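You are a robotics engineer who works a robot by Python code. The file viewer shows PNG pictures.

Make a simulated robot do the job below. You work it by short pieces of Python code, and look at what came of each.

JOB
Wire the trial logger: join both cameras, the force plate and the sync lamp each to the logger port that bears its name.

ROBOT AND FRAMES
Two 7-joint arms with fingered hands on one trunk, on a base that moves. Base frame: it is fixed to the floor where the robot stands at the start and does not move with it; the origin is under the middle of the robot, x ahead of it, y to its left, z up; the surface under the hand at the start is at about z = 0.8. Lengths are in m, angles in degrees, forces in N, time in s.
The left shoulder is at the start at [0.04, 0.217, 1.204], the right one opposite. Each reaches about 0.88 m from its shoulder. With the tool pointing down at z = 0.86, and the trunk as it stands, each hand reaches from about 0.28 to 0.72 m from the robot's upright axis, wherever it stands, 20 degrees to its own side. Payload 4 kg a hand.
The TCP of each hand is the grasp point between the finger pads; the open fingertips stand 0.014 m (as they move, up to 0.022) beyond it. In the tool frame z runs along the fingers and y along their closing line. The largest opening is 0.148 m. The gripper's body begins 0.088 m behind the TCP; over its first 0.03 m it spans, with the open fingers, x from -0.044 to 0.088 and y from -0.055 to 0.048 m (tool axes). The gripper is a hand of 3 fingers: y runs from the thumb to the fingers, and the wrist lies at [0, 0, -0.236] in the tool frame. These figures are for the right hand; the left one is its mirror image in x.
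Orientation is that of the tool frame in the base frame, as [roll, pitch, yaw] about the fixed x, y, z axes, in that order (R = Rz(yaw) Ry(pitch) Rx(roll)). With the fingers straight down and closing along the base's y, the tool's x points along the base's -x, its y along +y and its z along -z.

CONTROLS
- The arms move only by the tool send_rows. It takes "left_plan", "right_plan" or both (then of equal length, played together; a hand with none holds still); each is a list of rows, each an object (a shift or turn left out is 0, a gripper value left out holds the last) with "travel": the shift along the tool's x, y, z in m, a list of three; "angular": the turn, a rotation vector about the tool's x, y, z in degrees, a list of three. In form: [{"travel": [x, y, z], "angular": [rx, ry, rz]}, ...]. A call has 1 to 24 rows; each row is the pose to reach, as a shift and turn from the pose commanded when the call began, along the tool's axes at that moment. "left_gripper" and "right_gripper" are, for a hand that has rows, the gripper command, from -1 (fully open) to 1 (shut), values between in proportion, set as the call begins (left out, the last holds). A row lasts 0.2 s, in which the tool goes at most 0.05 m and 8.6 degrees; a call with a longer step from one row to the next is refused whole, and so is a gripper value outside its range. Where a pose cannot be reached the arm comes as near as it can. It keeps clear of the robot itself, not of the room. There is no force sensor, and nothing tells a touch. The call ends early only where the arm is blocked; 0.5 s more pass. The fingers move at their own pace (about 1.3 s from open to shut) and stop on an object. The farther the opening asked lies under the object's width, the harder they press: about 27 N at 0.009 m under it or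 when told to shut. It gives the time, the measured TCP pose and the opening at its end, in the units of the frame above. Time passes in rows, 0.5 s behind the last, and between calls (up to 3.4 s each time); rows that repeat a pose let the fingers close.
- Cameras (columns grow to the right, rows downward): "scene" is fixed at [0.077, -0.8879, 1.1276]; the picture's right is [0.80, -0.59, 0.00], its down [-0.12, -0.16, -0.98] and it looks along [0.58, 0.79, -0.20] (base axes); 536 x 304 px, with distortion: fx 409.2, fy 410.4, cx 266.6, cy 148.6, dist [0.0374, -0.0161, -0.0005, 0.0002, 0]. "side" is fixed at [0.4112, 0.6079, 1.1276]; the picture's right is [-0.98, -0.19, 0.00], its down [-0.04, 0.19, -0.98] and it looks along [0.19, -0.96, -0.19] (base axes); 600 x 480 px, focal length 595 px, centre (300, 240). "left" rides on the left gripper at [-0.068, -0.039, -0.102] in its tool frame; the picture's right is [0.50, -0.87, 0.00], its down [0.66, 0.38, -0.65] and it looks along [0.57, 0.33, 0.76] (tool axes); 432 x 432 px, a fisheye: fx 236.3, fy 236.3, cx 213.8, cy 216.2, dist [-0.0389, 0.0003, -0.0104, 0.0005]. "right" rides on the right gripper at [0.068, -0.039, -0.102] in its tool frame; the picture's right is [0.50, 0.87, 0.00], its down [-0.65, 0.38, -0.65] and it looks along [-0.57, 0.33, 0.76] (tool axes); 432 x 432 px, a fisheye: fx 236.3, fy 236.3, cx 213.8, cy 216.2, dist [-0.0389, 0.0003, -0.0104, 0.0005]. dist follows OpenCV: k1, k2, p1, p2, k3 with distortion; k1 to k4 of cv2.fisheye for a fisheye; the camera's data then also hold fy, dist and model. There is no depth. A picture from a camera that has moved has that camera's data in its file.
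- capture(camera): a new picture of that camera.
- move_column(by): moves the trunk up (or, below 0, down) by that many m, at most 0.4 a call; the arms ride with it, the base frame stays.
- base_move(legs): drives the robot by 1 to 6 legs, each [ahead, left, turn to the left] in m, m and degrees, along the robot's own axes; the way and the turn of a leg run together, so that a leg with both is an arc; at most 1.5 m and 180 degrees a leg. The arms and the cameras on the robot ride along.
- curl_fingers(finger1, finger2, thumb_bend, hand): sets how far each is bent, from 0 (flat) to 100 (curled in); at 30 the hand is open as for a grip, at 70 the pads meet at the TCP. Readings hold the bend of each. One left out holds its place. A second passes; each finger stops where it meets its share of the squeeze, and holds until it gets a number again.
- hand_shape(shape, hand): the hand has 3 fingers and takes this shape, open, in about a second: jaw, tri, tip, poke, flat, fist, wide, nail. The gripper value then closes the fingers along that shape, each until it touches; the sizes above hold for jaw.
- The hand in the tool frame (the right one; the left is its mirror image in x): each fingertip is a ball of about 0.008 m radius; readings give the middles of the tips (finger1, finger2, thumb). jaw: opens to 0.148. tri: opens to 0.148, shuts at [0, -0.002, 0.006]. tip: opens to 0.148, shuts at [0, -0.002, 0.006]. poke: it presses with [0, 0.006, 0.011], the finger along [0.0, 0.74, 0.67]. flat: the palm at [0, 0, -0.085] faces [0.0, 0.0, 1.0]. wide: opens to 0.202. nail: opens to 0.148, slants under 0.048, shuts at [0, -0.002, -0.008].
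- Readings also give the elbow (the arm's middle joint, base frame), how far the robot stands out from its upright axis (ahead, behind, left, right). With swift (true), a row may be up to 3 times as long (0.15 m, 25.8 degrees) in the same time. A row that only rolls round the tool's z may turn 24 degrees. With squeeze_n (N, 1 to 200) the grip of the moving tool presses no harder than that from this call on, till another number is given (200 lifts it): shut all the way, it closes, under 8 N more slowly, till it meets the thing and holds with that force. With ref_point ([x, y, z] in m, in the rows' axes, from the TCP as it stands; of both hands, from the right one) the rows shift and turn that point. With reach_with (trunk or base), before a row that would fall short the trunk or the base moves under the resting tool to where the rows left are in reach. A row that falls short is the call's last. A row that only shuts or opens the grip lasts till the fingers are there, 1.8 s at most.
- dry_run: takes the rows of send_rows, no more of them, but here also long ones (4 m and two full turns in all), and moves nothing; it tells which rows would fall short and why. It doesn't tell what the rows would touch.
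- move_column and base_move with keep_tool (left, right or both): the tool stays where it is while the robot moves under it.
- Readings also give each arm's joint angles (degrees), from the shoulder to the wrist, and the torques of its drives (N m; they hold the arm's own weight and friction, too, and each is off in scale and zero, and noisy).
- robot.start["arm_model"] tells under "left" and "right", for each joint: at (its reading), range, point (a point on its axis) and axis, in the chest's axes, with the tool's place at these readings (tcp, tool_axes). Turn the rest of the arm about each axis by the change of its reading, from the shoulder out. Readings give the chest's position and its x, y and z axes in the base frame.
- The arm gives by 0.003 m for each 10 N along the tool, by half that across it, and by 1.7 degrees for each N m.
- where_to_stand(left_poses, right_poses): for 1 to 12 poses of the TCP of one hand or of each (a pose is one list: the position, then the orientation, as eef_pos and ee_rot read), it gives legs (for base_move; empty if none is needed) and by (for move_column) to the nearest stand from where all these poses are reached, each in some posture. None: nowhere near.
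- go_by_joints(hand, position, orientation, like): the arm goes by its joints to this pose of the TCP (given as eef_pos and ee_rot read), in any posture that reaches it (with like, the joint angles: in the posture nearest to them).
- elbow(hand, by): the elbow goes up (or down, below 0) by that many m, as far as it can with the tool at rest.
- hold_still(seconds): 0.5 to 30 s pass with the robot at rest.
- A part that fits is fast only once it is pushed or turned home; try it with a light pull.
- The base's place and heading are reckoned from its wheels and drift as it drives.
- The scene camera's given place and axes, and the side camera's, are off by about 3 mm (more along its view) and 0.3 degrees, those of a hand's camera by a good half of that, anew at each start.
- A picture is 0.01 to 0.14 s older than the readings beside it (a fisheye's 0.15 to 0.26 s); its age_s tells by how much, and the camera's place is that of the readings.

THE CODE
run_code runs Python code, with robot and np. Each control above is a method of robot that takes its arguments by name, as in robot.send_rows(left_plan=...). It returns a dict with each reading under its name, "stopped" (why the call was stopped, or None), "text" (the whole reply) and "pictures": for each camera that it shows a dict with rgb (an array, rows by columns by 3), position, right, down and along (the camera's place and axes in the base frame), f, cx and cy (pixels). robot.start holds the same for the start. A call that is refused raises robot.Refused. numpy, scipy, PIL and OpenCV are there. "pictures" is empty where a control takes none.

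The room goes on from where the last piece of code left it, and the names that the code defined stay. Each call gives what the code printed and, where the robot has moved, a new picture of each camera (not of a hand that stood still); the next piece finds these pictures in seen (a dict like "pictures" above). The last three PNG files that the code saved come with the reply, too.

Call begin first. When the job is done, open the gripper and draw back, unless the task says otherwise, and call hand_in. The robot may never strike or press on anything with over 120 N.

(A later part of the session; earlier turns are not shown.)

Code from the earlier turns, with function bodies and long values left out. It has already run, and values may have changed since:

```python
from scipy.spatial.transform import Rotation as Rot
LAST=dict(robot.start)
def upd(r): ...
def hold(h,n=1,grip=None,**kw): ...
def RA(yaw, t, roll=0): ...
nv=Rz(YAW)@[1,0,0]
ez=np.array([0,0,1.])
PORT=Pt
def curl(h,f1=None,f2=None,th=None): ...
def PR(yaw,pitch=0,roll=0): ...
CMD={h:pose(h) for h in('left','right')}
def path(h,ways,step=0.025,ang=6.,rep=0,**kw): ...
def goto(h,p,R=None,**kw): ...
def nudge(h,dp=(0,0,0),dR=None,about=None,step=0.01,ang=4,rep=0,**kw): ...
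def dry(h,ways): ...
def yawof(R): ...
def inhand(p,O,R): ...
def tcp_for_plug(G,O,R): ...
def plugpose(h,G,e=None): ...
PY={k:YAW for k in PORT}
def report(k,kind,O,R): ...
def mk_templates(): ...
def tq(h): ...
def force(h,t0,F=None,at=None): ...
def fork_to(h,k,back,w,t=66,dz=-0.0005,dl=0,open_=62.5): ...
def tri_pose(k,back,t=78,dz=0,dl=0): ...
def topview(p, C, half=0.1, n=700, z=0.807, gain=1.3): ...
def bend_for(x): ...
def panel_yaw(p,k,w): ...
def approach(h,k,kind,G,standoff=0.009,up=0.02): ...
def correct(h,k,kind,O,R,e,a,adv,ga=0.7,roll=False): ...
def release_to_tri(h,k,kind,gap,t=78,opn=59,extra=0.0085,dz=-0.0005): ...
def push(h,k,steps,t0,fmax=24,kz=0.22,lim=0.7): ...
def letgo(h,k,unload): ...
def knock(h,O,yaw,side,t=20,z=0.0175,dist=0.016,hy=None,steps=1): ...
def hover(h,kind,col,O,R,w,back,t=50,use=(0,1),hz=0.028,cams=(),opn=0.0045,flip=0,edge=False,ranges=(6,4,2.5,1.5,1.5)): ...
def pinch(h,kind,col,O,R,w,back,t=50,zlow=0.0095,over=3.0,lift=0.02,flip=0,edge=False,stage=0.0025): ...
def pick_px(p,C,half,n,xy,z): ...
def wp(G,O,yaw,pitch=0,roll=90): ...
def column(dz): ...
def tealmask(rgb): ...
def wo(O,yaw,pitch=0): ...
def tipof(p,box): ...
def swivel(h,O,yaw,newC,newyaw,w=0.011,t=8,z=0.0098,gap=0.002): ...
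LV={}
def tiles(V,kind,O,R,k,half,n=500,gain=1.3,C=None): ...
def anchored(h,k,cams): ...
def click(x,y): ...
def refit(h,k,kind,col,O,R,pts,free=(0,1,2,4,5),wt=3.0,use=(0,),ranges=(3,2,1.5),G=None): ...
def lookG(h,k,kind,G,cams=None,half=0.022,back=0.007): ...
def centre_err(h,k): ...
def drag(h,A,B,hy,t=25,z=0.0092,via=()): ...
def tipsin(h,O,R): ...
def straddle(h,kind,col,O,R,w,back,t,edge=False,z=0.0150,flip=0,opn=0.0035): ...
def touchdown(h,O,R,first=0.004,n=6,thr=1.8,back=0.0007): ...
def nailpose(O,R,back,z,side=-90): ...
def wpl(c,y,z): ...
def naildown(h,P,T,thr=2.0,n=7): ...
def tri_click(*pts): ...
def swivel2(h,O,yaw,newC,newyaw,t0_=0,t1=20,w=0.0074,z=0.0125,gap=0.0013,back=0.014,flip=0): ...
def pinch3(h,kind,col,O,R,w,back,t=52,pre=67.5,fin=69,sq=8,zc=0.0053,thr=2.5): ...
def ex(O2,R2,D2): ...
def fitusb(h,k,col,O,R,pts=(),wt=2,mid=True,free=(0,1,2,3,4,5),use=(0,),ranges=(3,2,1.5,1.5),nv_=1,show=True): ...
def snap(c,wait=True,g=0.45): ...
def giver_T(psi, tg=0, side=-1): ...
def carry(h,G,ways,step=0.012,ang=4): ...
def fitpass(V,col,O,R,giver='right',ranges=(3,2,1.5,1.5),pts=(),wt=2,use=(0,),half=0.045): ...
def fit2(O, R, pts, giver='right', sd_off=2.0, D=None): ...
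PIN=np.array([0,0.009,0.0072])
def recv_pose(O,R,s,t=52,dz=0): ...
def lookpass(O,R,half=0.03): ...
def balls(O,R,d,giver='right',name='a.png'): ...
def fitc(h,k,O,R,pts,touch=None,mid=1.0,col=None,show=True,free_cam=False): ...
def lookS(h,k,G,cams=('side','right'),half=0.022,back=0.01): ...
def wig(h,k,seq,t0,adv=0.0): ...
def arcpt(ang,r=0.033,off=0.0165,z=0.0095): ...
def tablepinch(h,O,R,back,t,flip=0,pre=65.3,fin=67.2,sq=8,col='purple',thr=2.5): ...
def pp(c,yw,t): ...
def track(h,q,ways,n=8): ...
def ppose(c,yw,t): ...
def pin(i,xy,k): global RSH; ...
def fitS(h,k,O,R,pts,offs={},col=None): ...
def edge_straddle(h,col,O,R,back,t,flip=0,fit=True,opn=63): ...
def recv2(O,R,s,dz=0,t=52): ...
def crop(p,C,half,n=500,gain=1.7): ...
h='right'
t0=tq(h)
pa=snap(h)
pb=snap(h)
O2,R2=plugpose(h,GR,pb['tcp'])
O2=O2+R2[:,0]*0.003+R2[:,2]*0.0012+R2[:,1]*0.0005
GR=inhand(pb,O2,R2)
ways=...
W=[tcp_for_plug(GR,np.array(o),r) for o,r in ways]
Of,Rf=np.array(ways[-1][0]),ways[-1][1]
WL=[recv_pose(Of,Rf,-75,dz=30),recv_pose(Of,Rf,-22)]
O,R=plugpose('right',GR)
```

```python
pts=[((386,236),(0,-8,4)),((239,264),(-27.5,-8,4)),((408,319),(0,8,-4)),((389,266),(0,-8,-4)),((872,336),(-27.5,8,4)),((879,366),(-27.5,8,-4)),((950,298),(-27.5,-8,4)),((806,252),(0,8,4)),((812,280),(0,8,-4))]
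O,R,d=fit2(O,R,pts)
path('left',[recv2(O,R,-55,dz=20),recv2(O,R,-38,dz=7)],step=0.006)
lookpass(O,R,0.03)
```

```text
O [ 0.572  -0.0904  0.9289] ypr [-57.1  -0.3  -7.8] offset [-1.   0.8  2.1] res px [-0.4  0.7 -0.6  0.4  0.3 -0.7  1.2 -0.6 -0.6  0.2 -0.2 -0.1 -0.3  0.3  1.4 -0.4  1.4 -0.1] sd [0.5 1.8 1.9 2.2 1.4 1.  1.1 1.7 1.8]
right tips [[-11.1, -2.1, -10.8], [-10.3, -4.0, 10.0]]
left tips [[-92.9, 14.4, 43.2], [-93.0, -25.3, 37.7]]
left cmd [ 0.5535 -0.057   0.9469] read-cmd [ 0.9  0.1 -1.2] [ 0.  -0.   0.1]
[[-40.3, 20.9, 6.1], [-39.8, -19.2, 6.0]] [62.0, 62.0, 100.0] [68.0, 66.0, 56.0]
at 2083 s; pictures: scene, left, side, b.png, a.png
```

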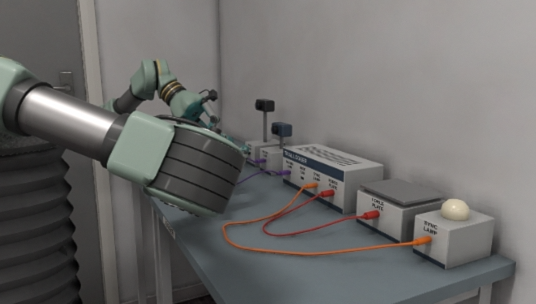

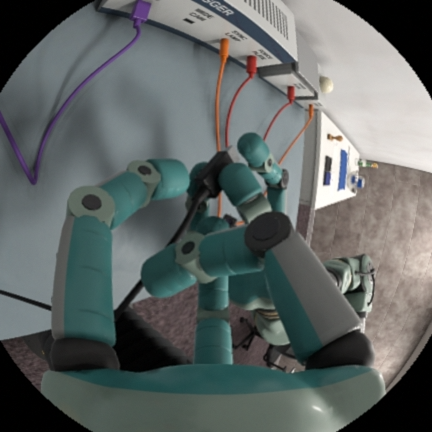

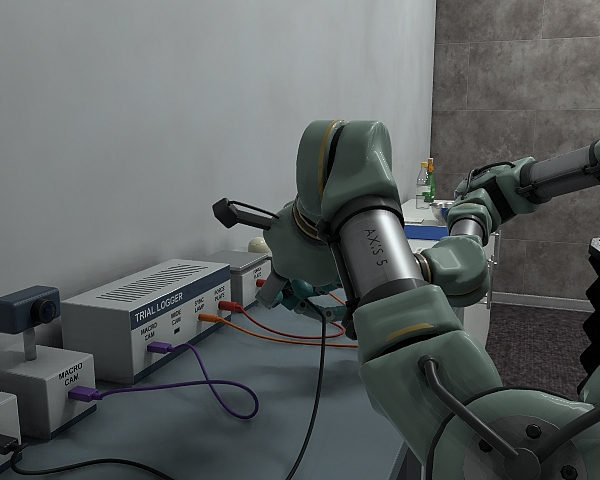

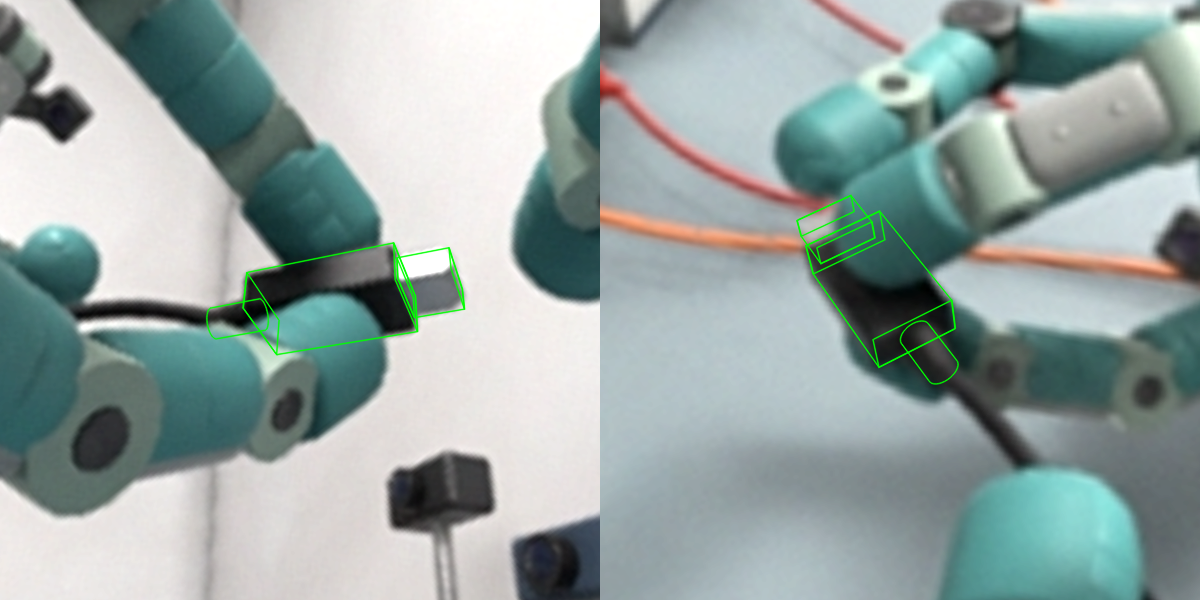

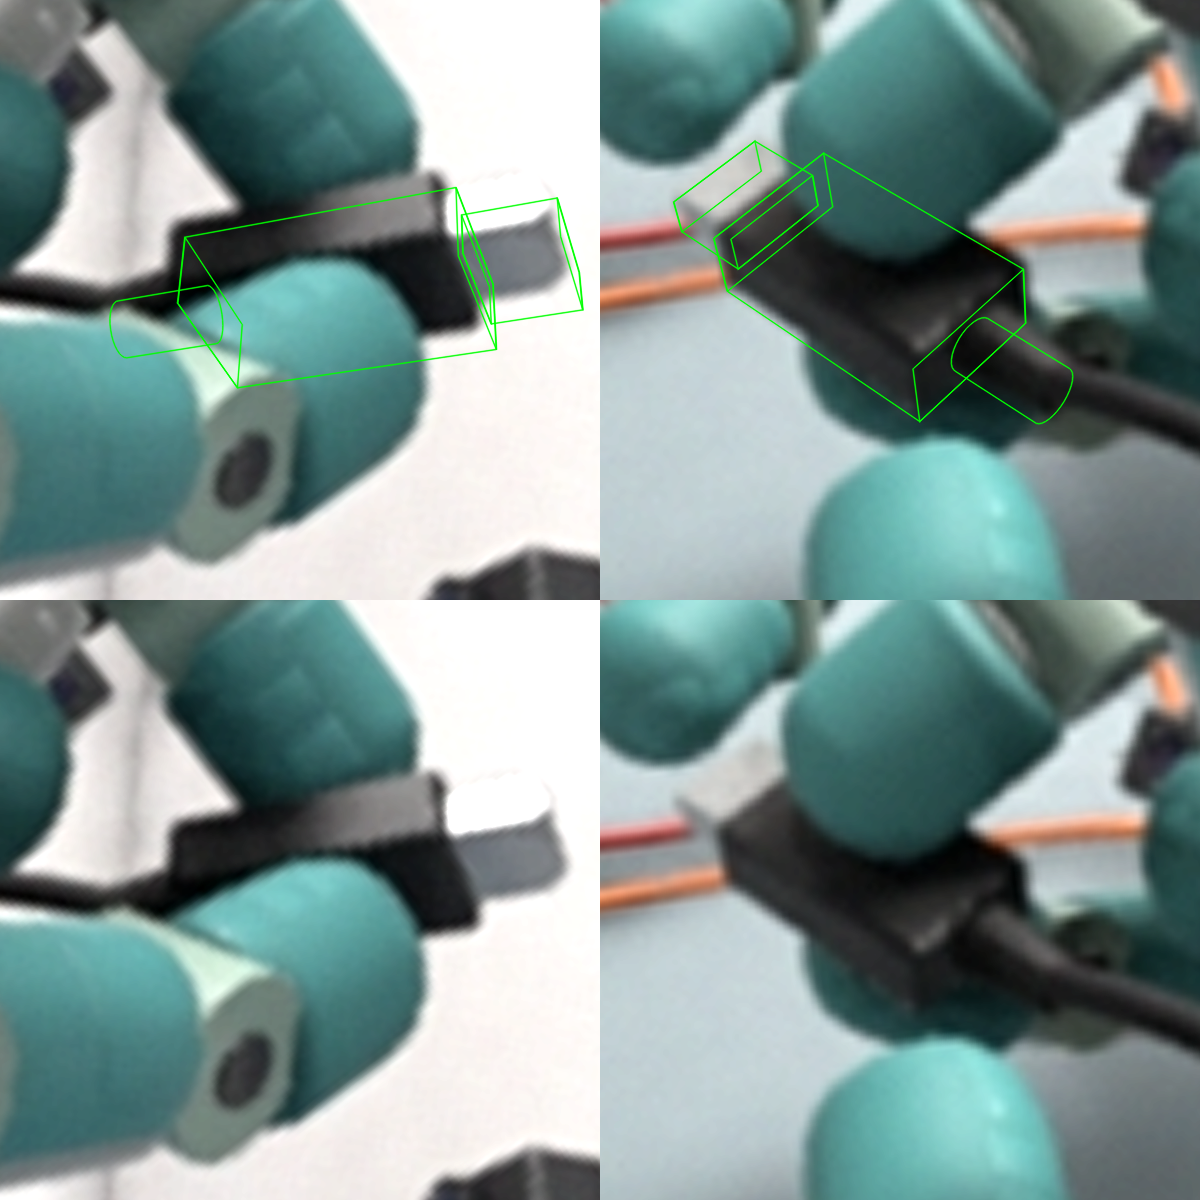

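```python
pts=[((441,168),(0,-8,4)),((171,222),(-27.5,-8,4)),((481,327),(0,8,-4)),((446,235),(0,-8,-4)),((915,352),(-27.5,8,4)),((919,412),(-27.5,8,-4)),((1021,255),(-27.5,-8,4)),((717,230),(0,8,4)),((727,281),(0,8,-4))]
O,R,d=fit2(O,R,pts)
goto('left',*recv2(O,R,-31,dz=2),step=0.004,pr=False)
goto('left',*recv2(O,R,-23,dz=0),step=0.003)
lookpass(O,R,0.03)
```

```text
O [ 0.5717 -0.0918  0.9291] ypr [-56.6  -0.7  -6.2] offset [-1.1  1.7  1.7] res px [-0.1 -0.  -0.3  0.5 -0.  -0.3  0.4 -0.1 -0.5 -0.1  0.5  0.1 -0.7  0.3  0.6 -0.3  0.1 -0.1] sd [0.3 1.4 1.2 1.5 1.  0.8 0.8 1.6 1.4]
right tips [[-11.3, -1.8, -10.3], [-10.3, -3.1, 10.5]]
left tips [[-41.1, 22.3, 5.8], [-40.9, -17.8, 6.8]]
left cmd [ 0.56   -0.0716  0.9403] read-cmd [-0.7  1.3  0.4] [-0.1  0.2  0. ]
[[-26.3, 20.4, -0.2], [-25.8, -19.7, -0.2]] [62.0, 62.0, 100.0] [68.0, 66.0, 56.0]
at 2087 s; pictures: scene, left, side, b.png, a.png
```

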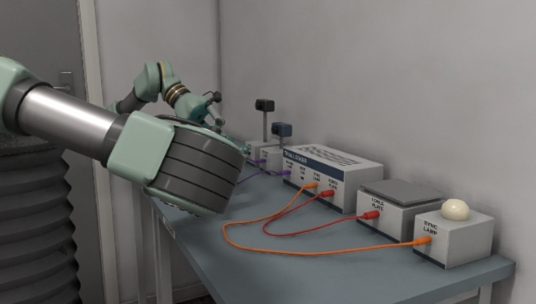

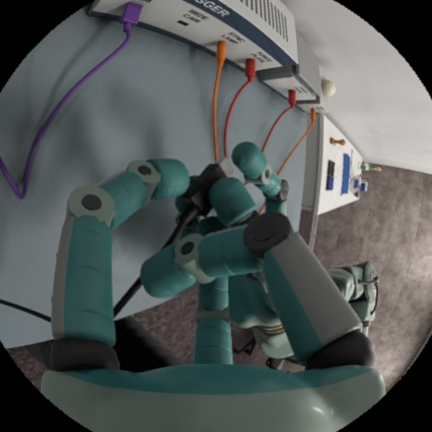

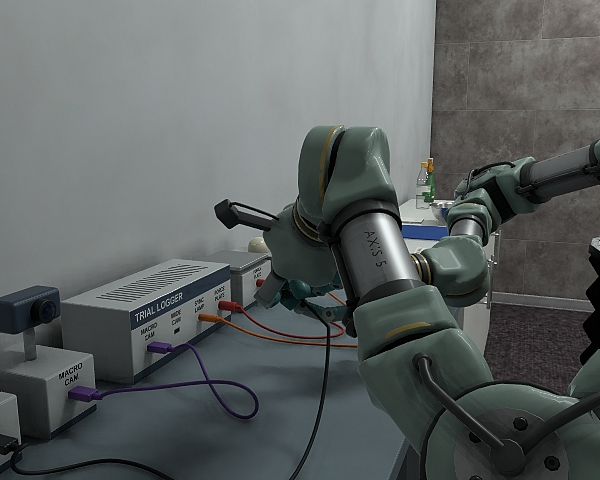

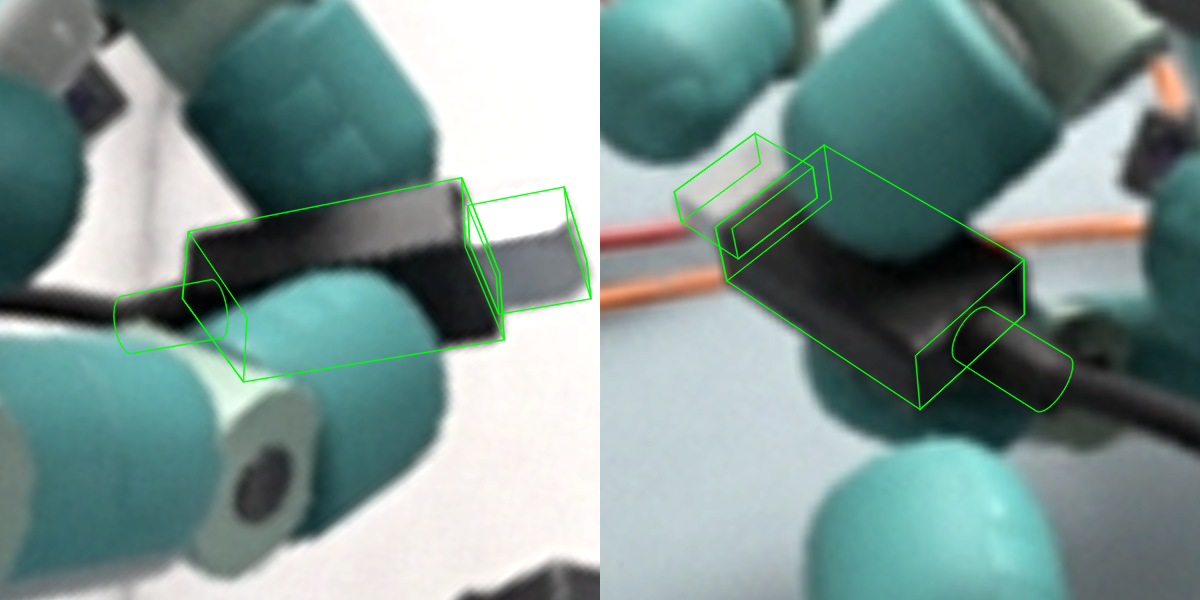

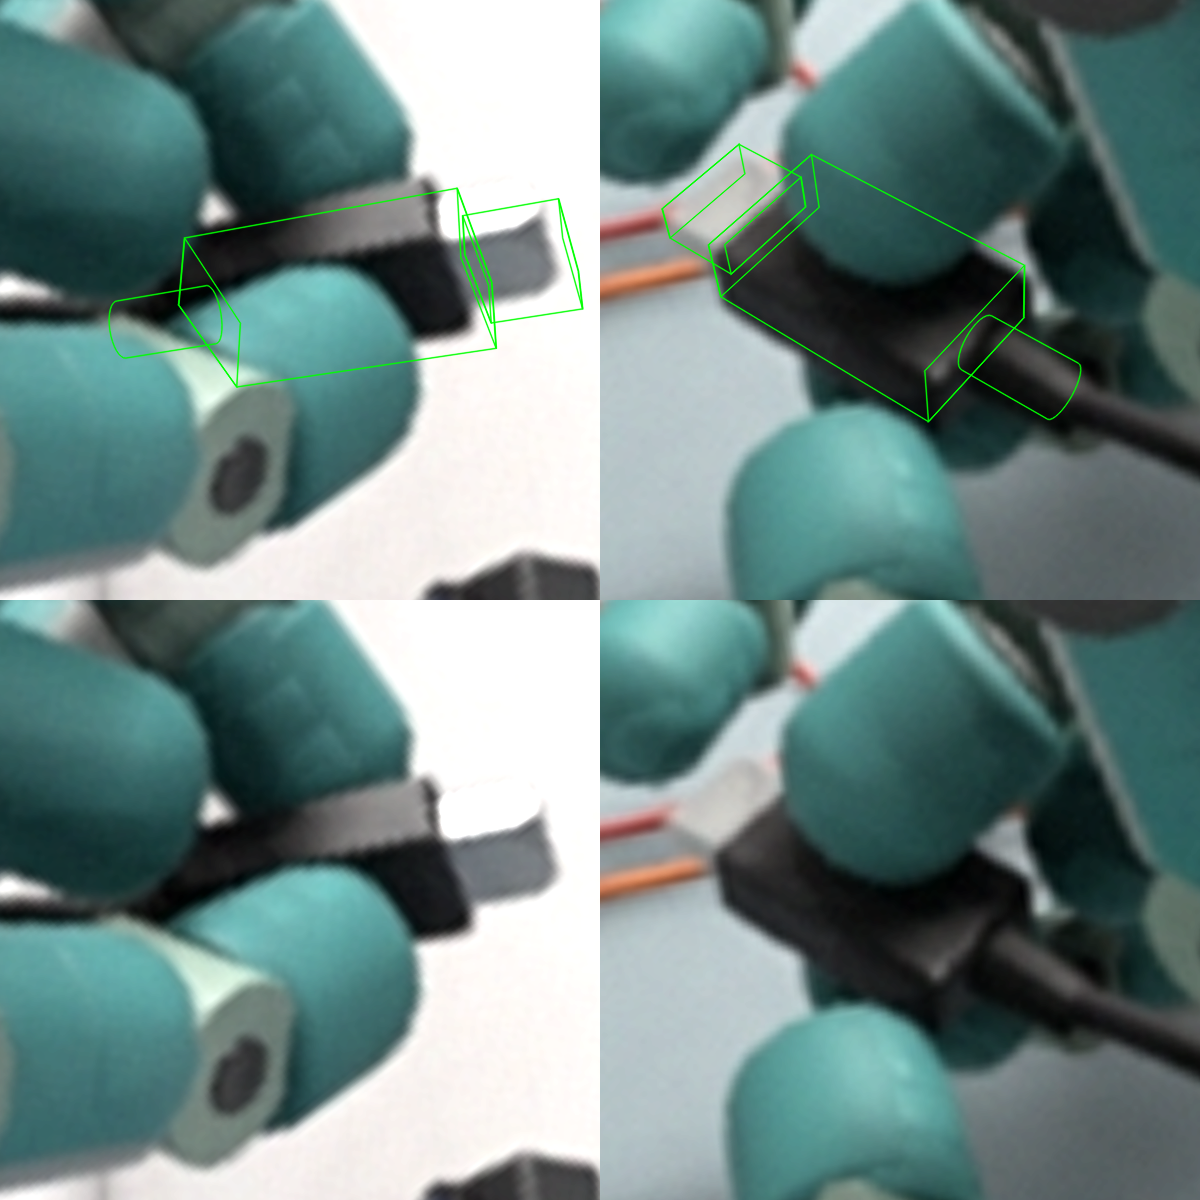

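```python
pts=[((433,174),(0,-8,4)),((474,329),(0,8,-4)),((440,240),(0,-8,-4)),((936,382),(-27.5,8,4)),((937,433),(-27.5,8,-4)),((1030,279),(-27.5,-8,4)),((714,258),(0,8,4)),((725,305),(0,8,-4))]
O1,R1,d1=fit2(O,R,pts)
P,T=LV['V'][1]['tcp']; print('PIN in plug',(P+T@PIN-O1)@R1*1000,(P+T@PIN-O)@R*1000)
balls(O1,R1,d1,name='c.png')
```

```text
O [ 0.5716 -0.0908  0.9283] ypr [-55.4  -1.9  -4.9] offset [-1.2  0.6  2.9] res px [-0.4  0.1  0.2 -0.   0.1 -0.1 -0.1 -0.1 -0.  -0.1  0.1  0.3  0.5  0.2 -0.3 -0.2] sd [0.3 1.  1.1 1.3 1.2 0.8 1.1 1.3 1.2]
right tips [[-11.6, -1.5, -10.4], [-10.2, -2.3, 10.4]]
left tips [[-24.9, 20.4, 0.6], [-25.2, -19.7, 1.6]]
PIN in plug [-22.7334   0.0012   1.5097] [-23.6557  -0.0083   0.2379]
at 2087 s; pictures: b.png, c.png
```

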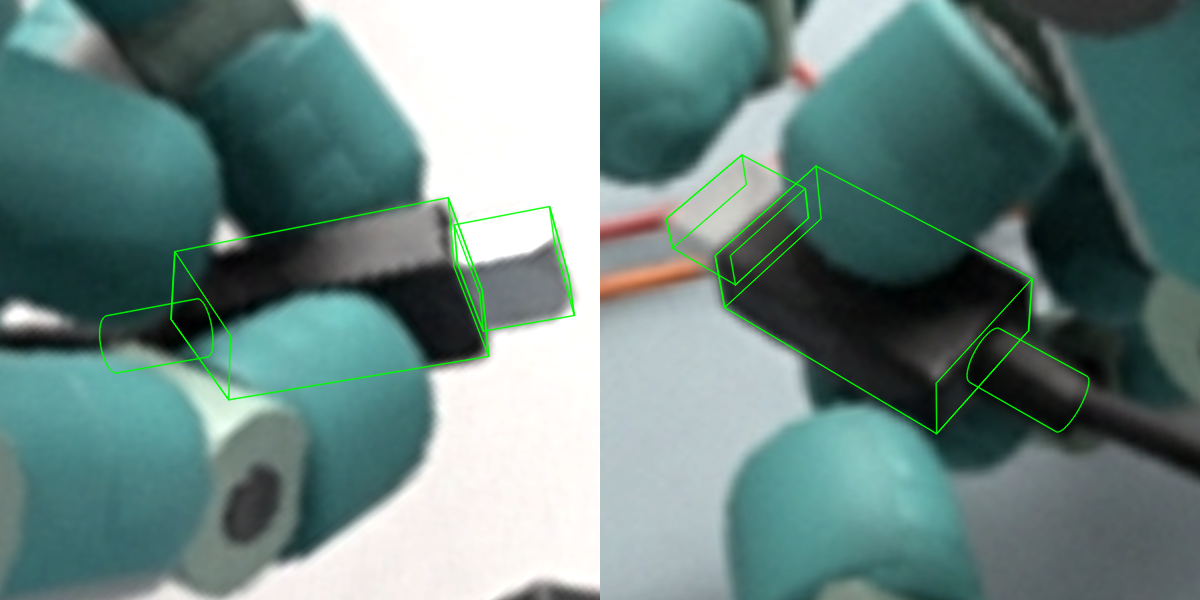

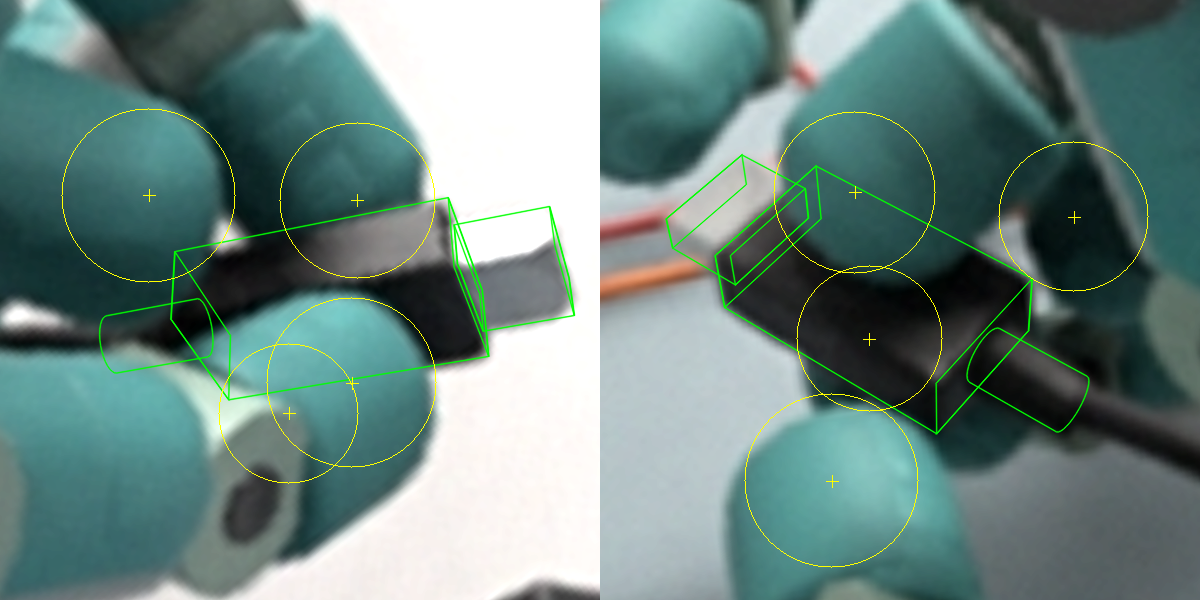

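```python
O=(O+O1)/2; R=R1; d=(d+d1)/2
Pc,Tc=CMD['left']
nudge('left',R@np.array([0.0013,0,-0.0019]),Rot.from_rotvec(R[:,0]*np.radians(1.0)).as_matrix(),about=Pc+Tc@PIN,pr=False)
hold('left',1,squeeze_n=18)
curl('left',64,64); curl('left',67.5,67.5)
lookpass(O,R,0.03); balls(O,R,d,name='c.png')
```

```text
bend [64.0, 64.0, 100.0] tips [[-0.0167, 0.0099, 0.0057], [0.0172, 0.0107, 0.0059], [0.0004, 0.0287, -0.0391]] w 0.0361
bend [65.0, 66.0, 100.0] tips [[-0.0149, 0.0081, 0.0071], [0.0126, 0.0086, 0.0072], [0.0004, 0.0287, -0.0391]] w 0.0375
[[-21.4, 17.2, -1.5], [-23.9, -9.5, -3.0]] [64.0, 66.0, 100.0] [66.0, 68.0, 56.0]
at 2092 s; pictures: scene, right, left, side, a.png, c.png
```

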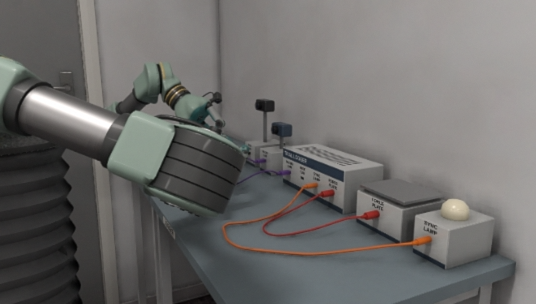

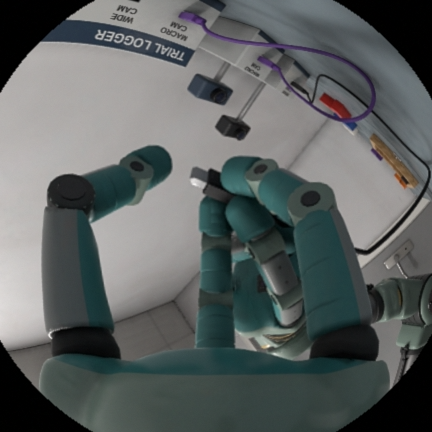

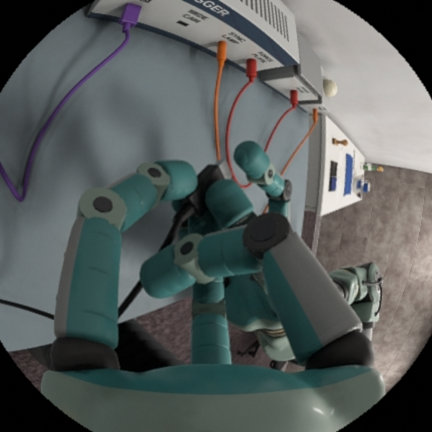

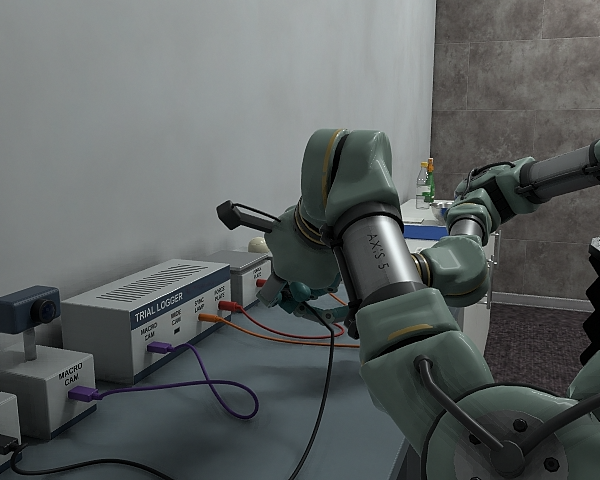

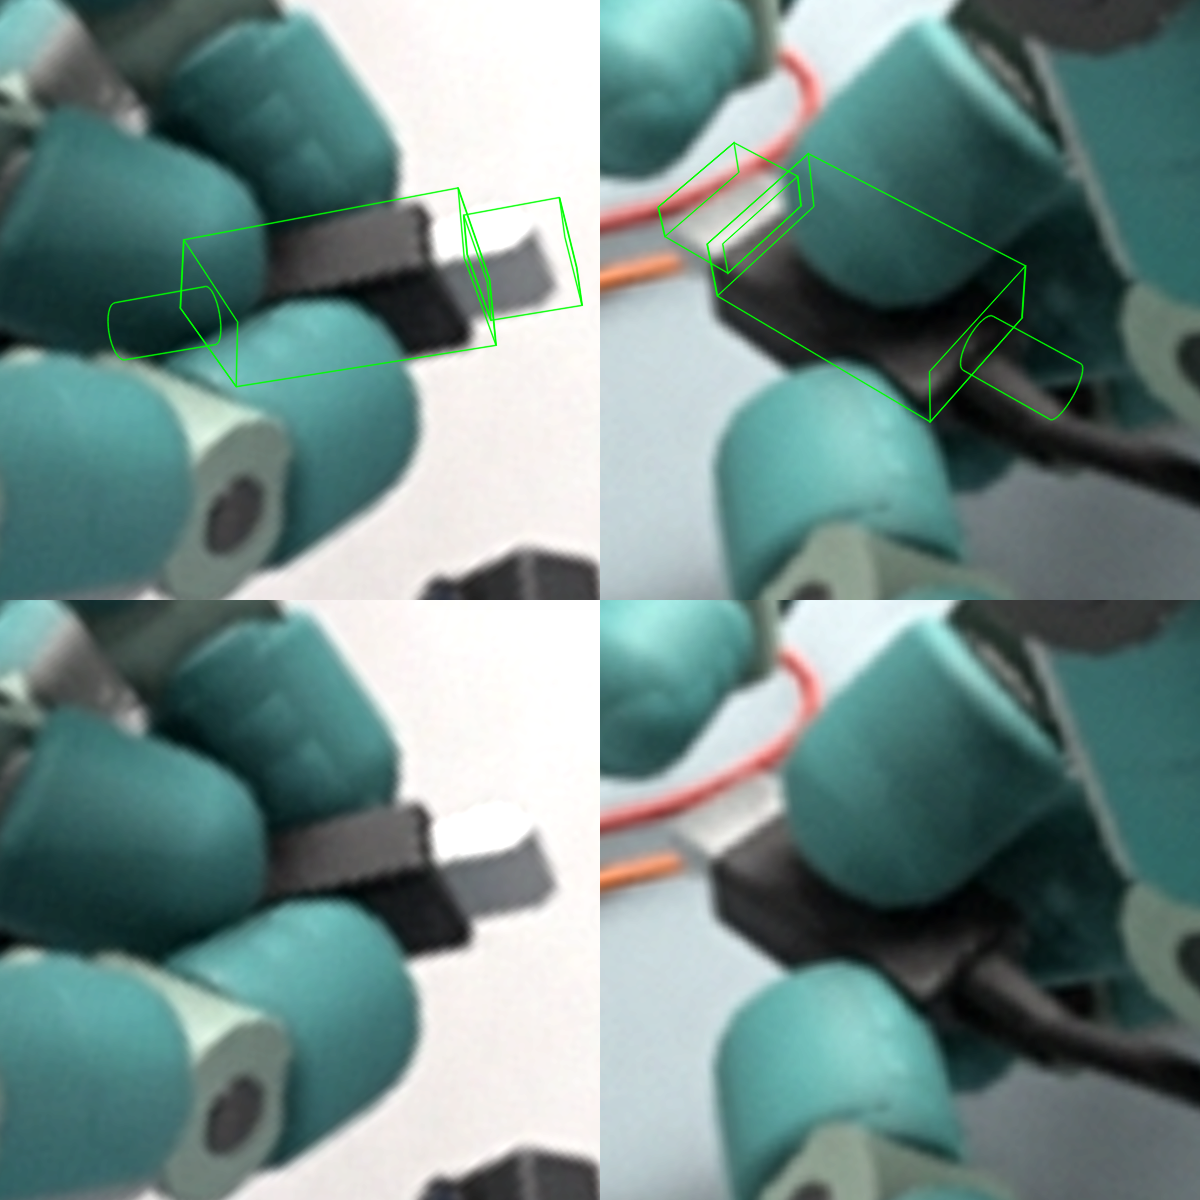

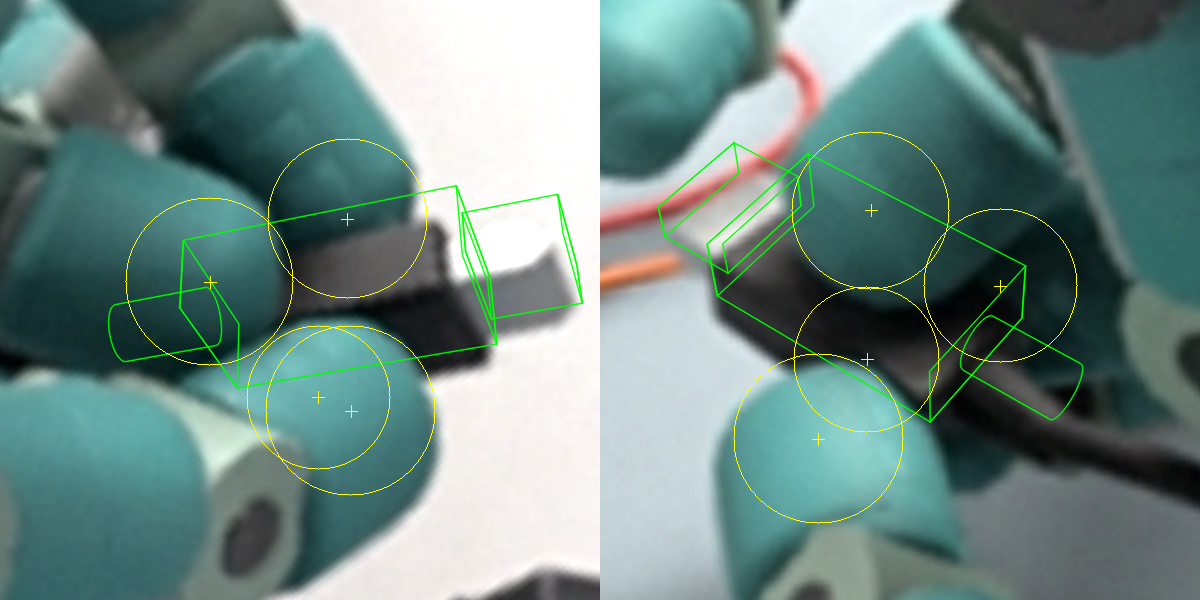

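```python
pts=[((426,200),(0,-8,4)),((474,344),(0,8,-4)),((433,268),(0,-8,-4)),((930,404),(-27.5,8,4)),((1015,315),(-27.5,-8,4)),((710,268),(0,8,4)),((717,320),(0,8,-4))]
O1,R1,d1=fit2(O,R,pts)
balls(O1,R1,d1,name='c.png')
```

```text
O [ 0.5717 -0.0907  0.9249] ypr [-57.   -3.6   0.5] offset [-2.4  0.8  3.1] res px [-0.2  0.4  0.1  0.   0.1 -0.8 -0.2 -0.8  0.3  1.5  0.1  0.3 -0.1 -0.3] sd [0.4 1.7 1.7 1.5 1.4 1.2 1.4 1.7 1.6]
right tips [[-12.3, -1.0, -10.3], [-10.4, -2.7, 9.5]]
left tips [[-21.2, 16.1, 1.6], [-22.9, -10.7, 2.6]]
at 2092 s; pictures: b.png, c.png
```

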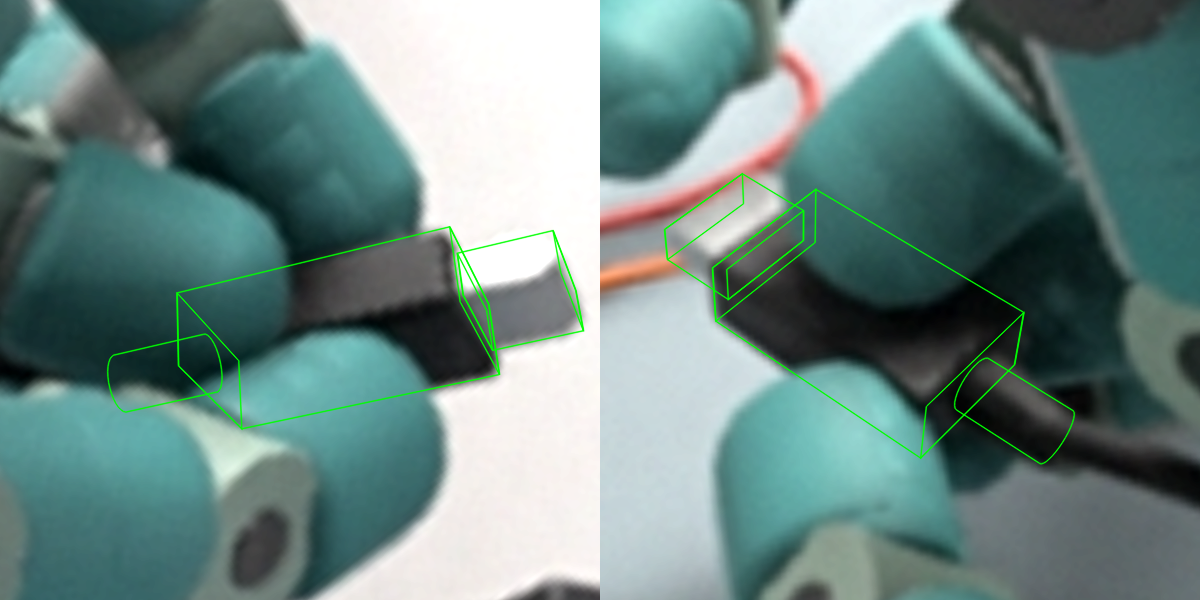

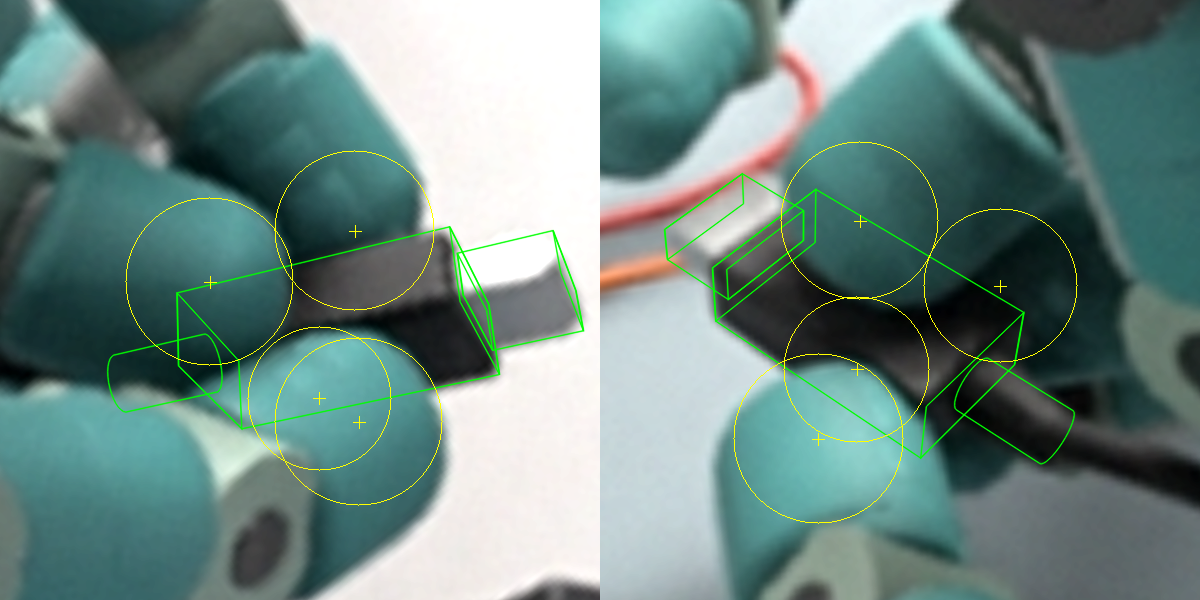

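```python
O,R=O1+R1[:,1]*0.002+R1[:,2]*0.002,R1
GL=inhand(LV['V'][1],O,R)
curl('right',65,65); curl('right',61,61)
Rh=PR(yawof(R))
nudge('right',Rh[:,0]*0.006-Rh[:,1]*0.012,step=0.004,pr=False)
nudge('right',Rh[:,0]*0.02-Rh[:,1]*0.04,step=0.01,pr=False)
h='left'
pl=snap('left',g=0.35); pa=snap('right',wait=False,g=0.35)
O,R=plugpose(h,GL,pl['tcp'])
tiles([pl,pa],'usb',O,R,None,0.03,n=600,C=O-0.012*R[:,0],gain=1.7)
print(LAST['left_bend'],LAST['left_joint angles'],LAST['left_elbow'])
```

```text
bend [65.0, 65.0, 56.0] tips [[0.0152, 0.0068, 0.0059], [-0.0149, 0.0085, 0.006], [-0.0004, -0.0332, 0.0053]] w 0.0285
bend [61.0, 61.0, 56.0] tips [[0.0213, 0.0115, 0.0057], [-0.0216, 0.0116, 0.0059], [-0.0004, -0.0332, 0.0053]] w 0.0358
[63.0, 68.0, 100.0] [55.2, 15.6, -45.9, 105.1, 80.9, -87.8, -143.2] [0.3451, 0.2944, 0.9339]
at 2098 s; pictures: scene, right, side, a.png
```

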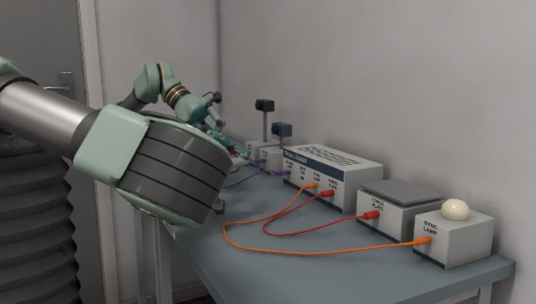

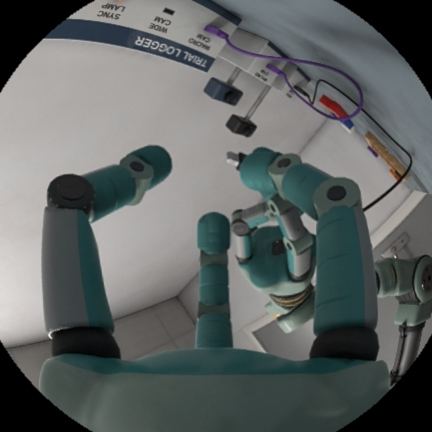

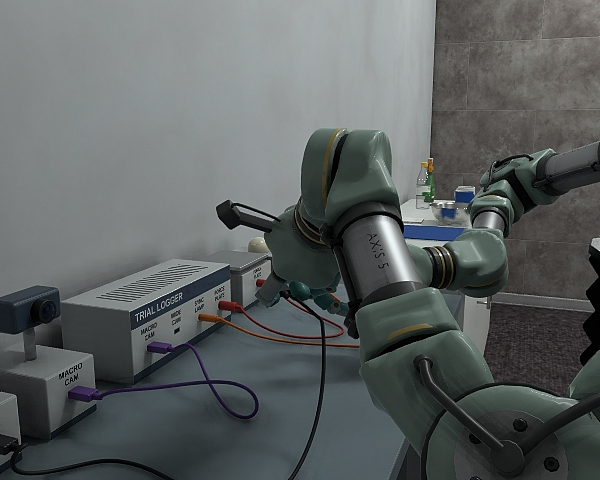

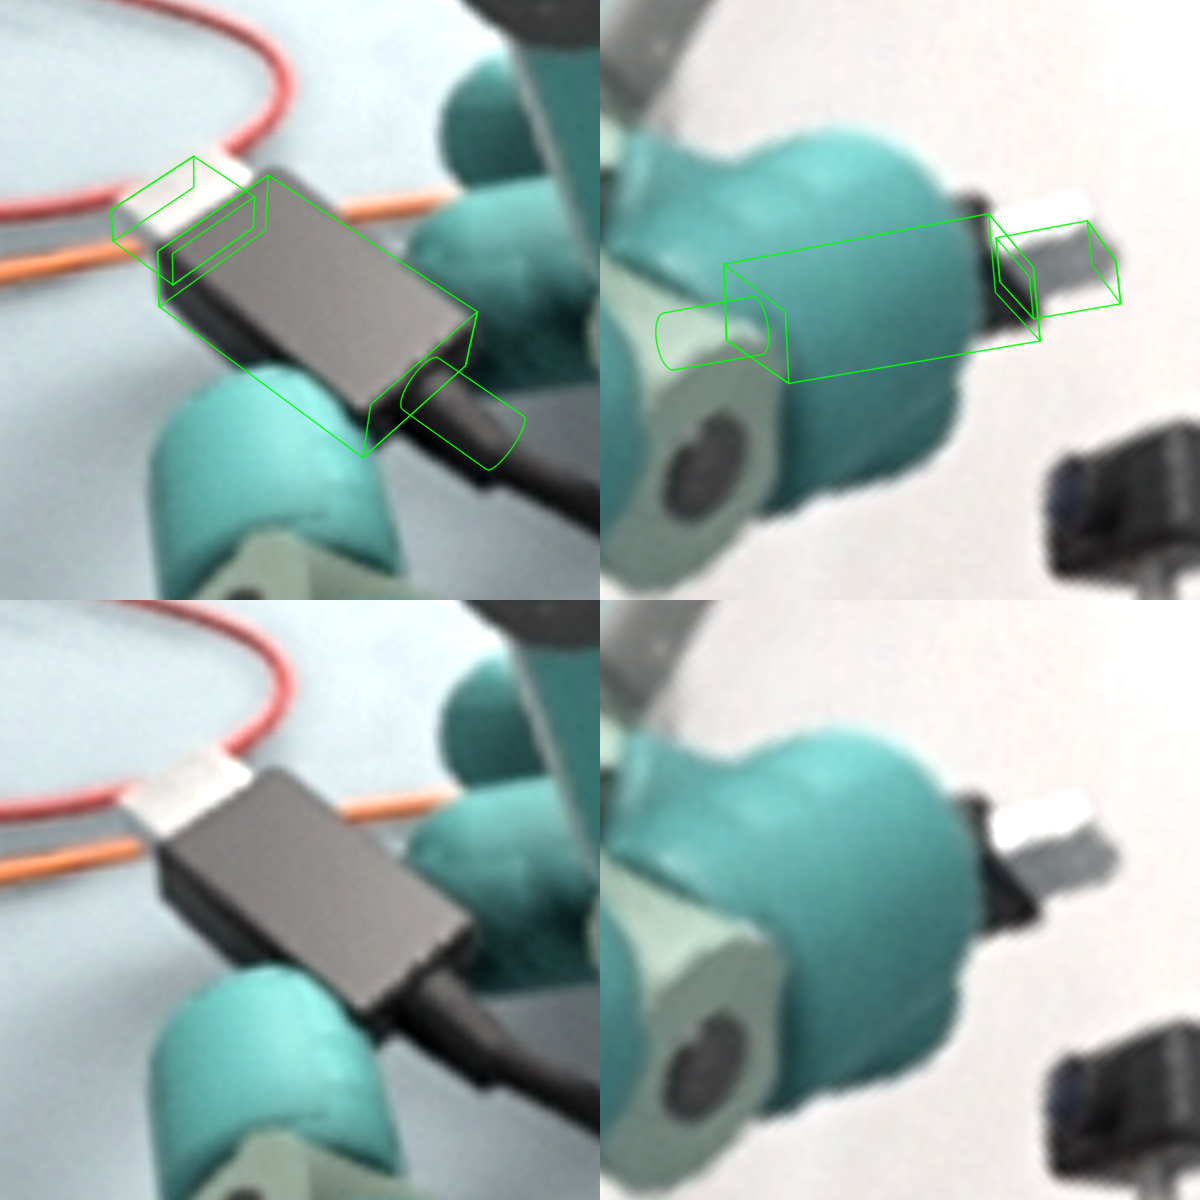

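```python
k='Lw'; F=PR(PY[k])
pts=[((157,245),(0,8,4)),((279,163),(0,-8,4)),((477,322),(-27.5,-8,4)),((367,413),(-27.5,8,4)),((160,296),(0,8,-4))]
G,O,R,_,_=fitc('left',None,O,R,pts,show=False); print(Rot.from_matrix(R).as_euler('ZYX',degrees=True)); G0=G
P,T=CMD['right']
ways=[(P+np.array([-0.0,-0.05,0.04]),T),(np.array([0.58,-0.28,0.98]),RA(15,58))]
dry('right',ways); path('right',ways); curl('right',61,61,38)
upd(robot.elbow(hand='right',by=0.15)); print(LAST['right_elbow'],LAST['right_joint angles'])
carry('left',G,[([0.61,-0.11,0.905],PR(-35,0,0))])
r=upd(robot.elbow(hand='left',by=0.12)); print(LAST['left_joint angles'],LAST['left_elbow'])
carry('left',G,[(PORT[k]-nv*0.055+ez*0.012,F),(PORT[k]-nv*0.025,F)])
print(LAST['left_joint angles'],LAST['left_elbow'])
goto('right',[0.652,-0.278,0.90],RA(20,58)); print(LAST['right_elbow'])
RSH=np.zeros(3)
O,R=lookS(h,k,G,half=0.03,back=0.02)
```

```text
res px [ 0.3  0.3 -0.3 -0.5  0.2  0.7 -0.3 -0.4  0.  -0. ] pinch in plug [-20.8   0.5  -0.8] sd [0.3 1.2 1.1 1.7 1.4 1. ]
[-59.6432  -6.4239  -1.3968]
every row is in reach
right cmd [ 0.58   -0.28    0.9803] read-cmd [-0.1  0.3  1.7] [-0.2 -0.1  0.1]
bend [61.0, 61.0, 40.0] tips [[0.0213, 0.0115, 0.0057], [-0.0216, 0.0116, 0.0059], [0.0003, -0.0679, 0.0062]] w 0.068
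[0.2163, -0.5157, 1.2363] [130.5, 57.2, -147.0, 124.6, 31.9, -40.3, -74.3]
left cmd [ 0.5924 -0.1024  0.9153] read-cmd [-1.8 -0.6  0.2] [ 0.  -0.1 -0.2]
[79.0, 12.9, -82.5, 99.7, 66.2, -80.5, -96.5] [0.3962, 0.2692, 1.0565]
left cmd [ 0.6893 -0.1418  0.8505] read-cmd [-0.4 -0.6  0.4] [ 0.2 -0.1 -0.1]
[75.4, -8.1, -85.1, 60.4, 54.5, -79.1, -85.0] [0.3843, 0.1354, 1.0338]
right cmd [ 0.6518 -0.2783  0.9   ] read-cmd [-1.3 -2.2 -0.3] [ 0.2 -0.2  0.2]
[0.2643, -0.5029, 1.1521]
left anchor shift mm [-0.6 -0.  -0.6] ncc 0.93
at 2113 s; pictures: scene, right, left, side, a.png
```

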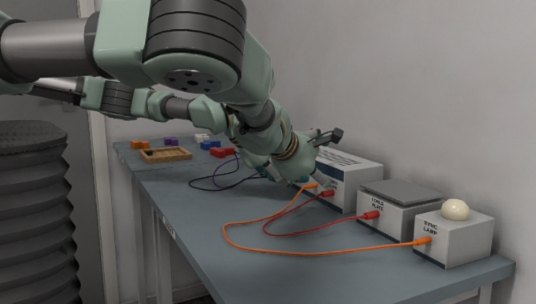

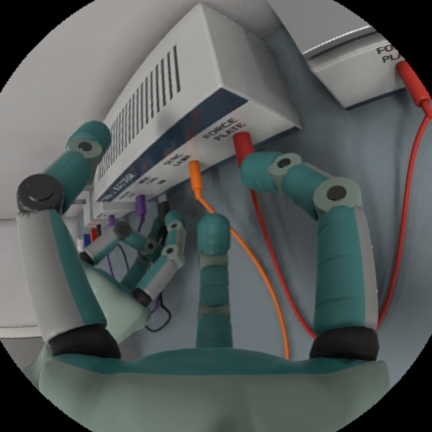

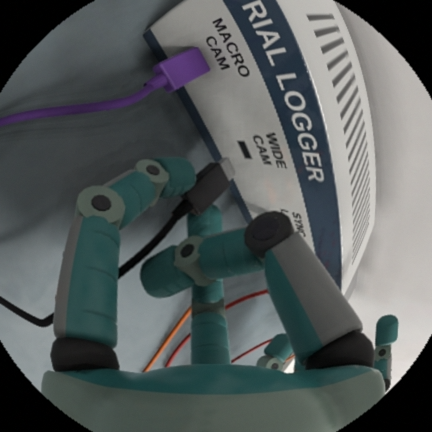

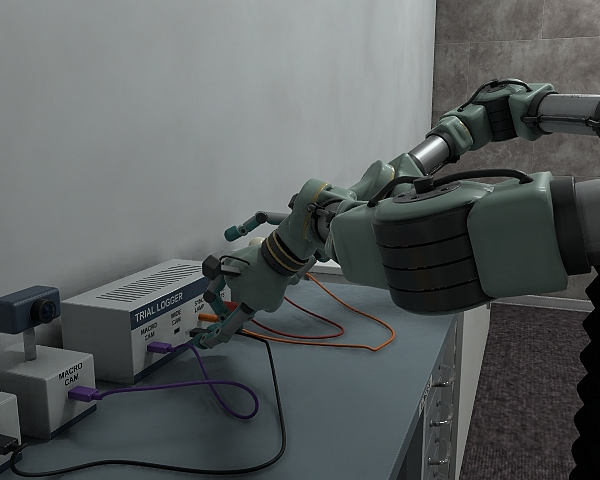

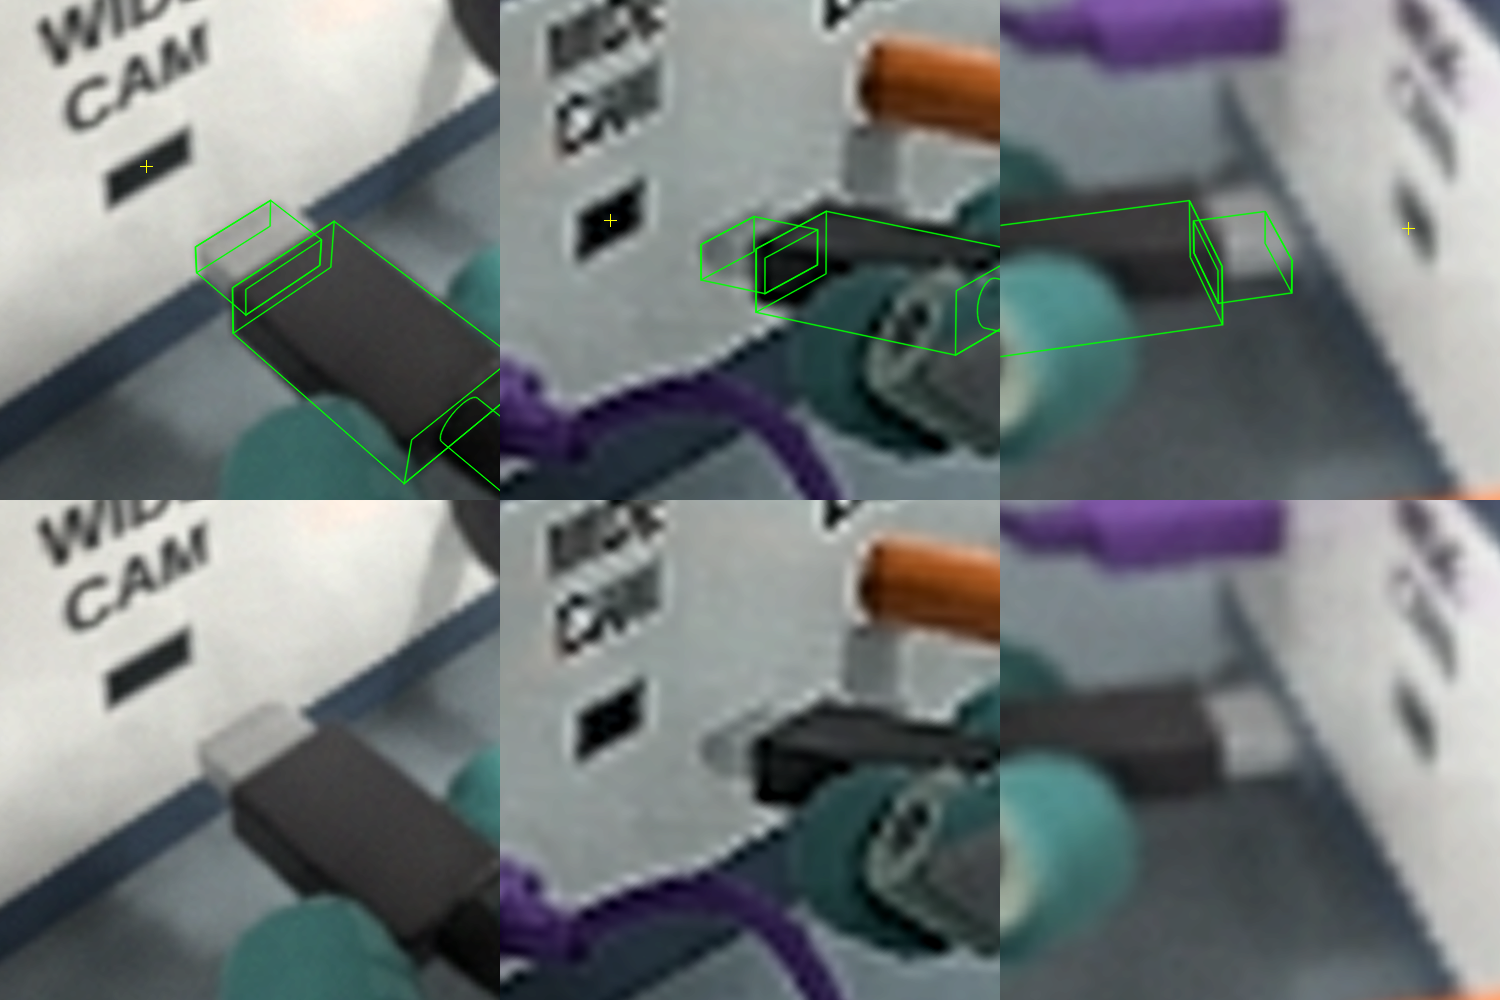

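```python
O,R=lookS(h,k,G,half=0.03,back=0.02); report(k,'usb',O,R)
```

```text
left anchor shift mm [-0.7 -0.2 -0.5] ncc 0.93
tip (ahead,left,up) mm [-16.65  -0.58  -0.46] yaw,pitch(down+),roll [-0.  -0.   0.1]
at 2114 s; pictures: scene, side, a.png
```

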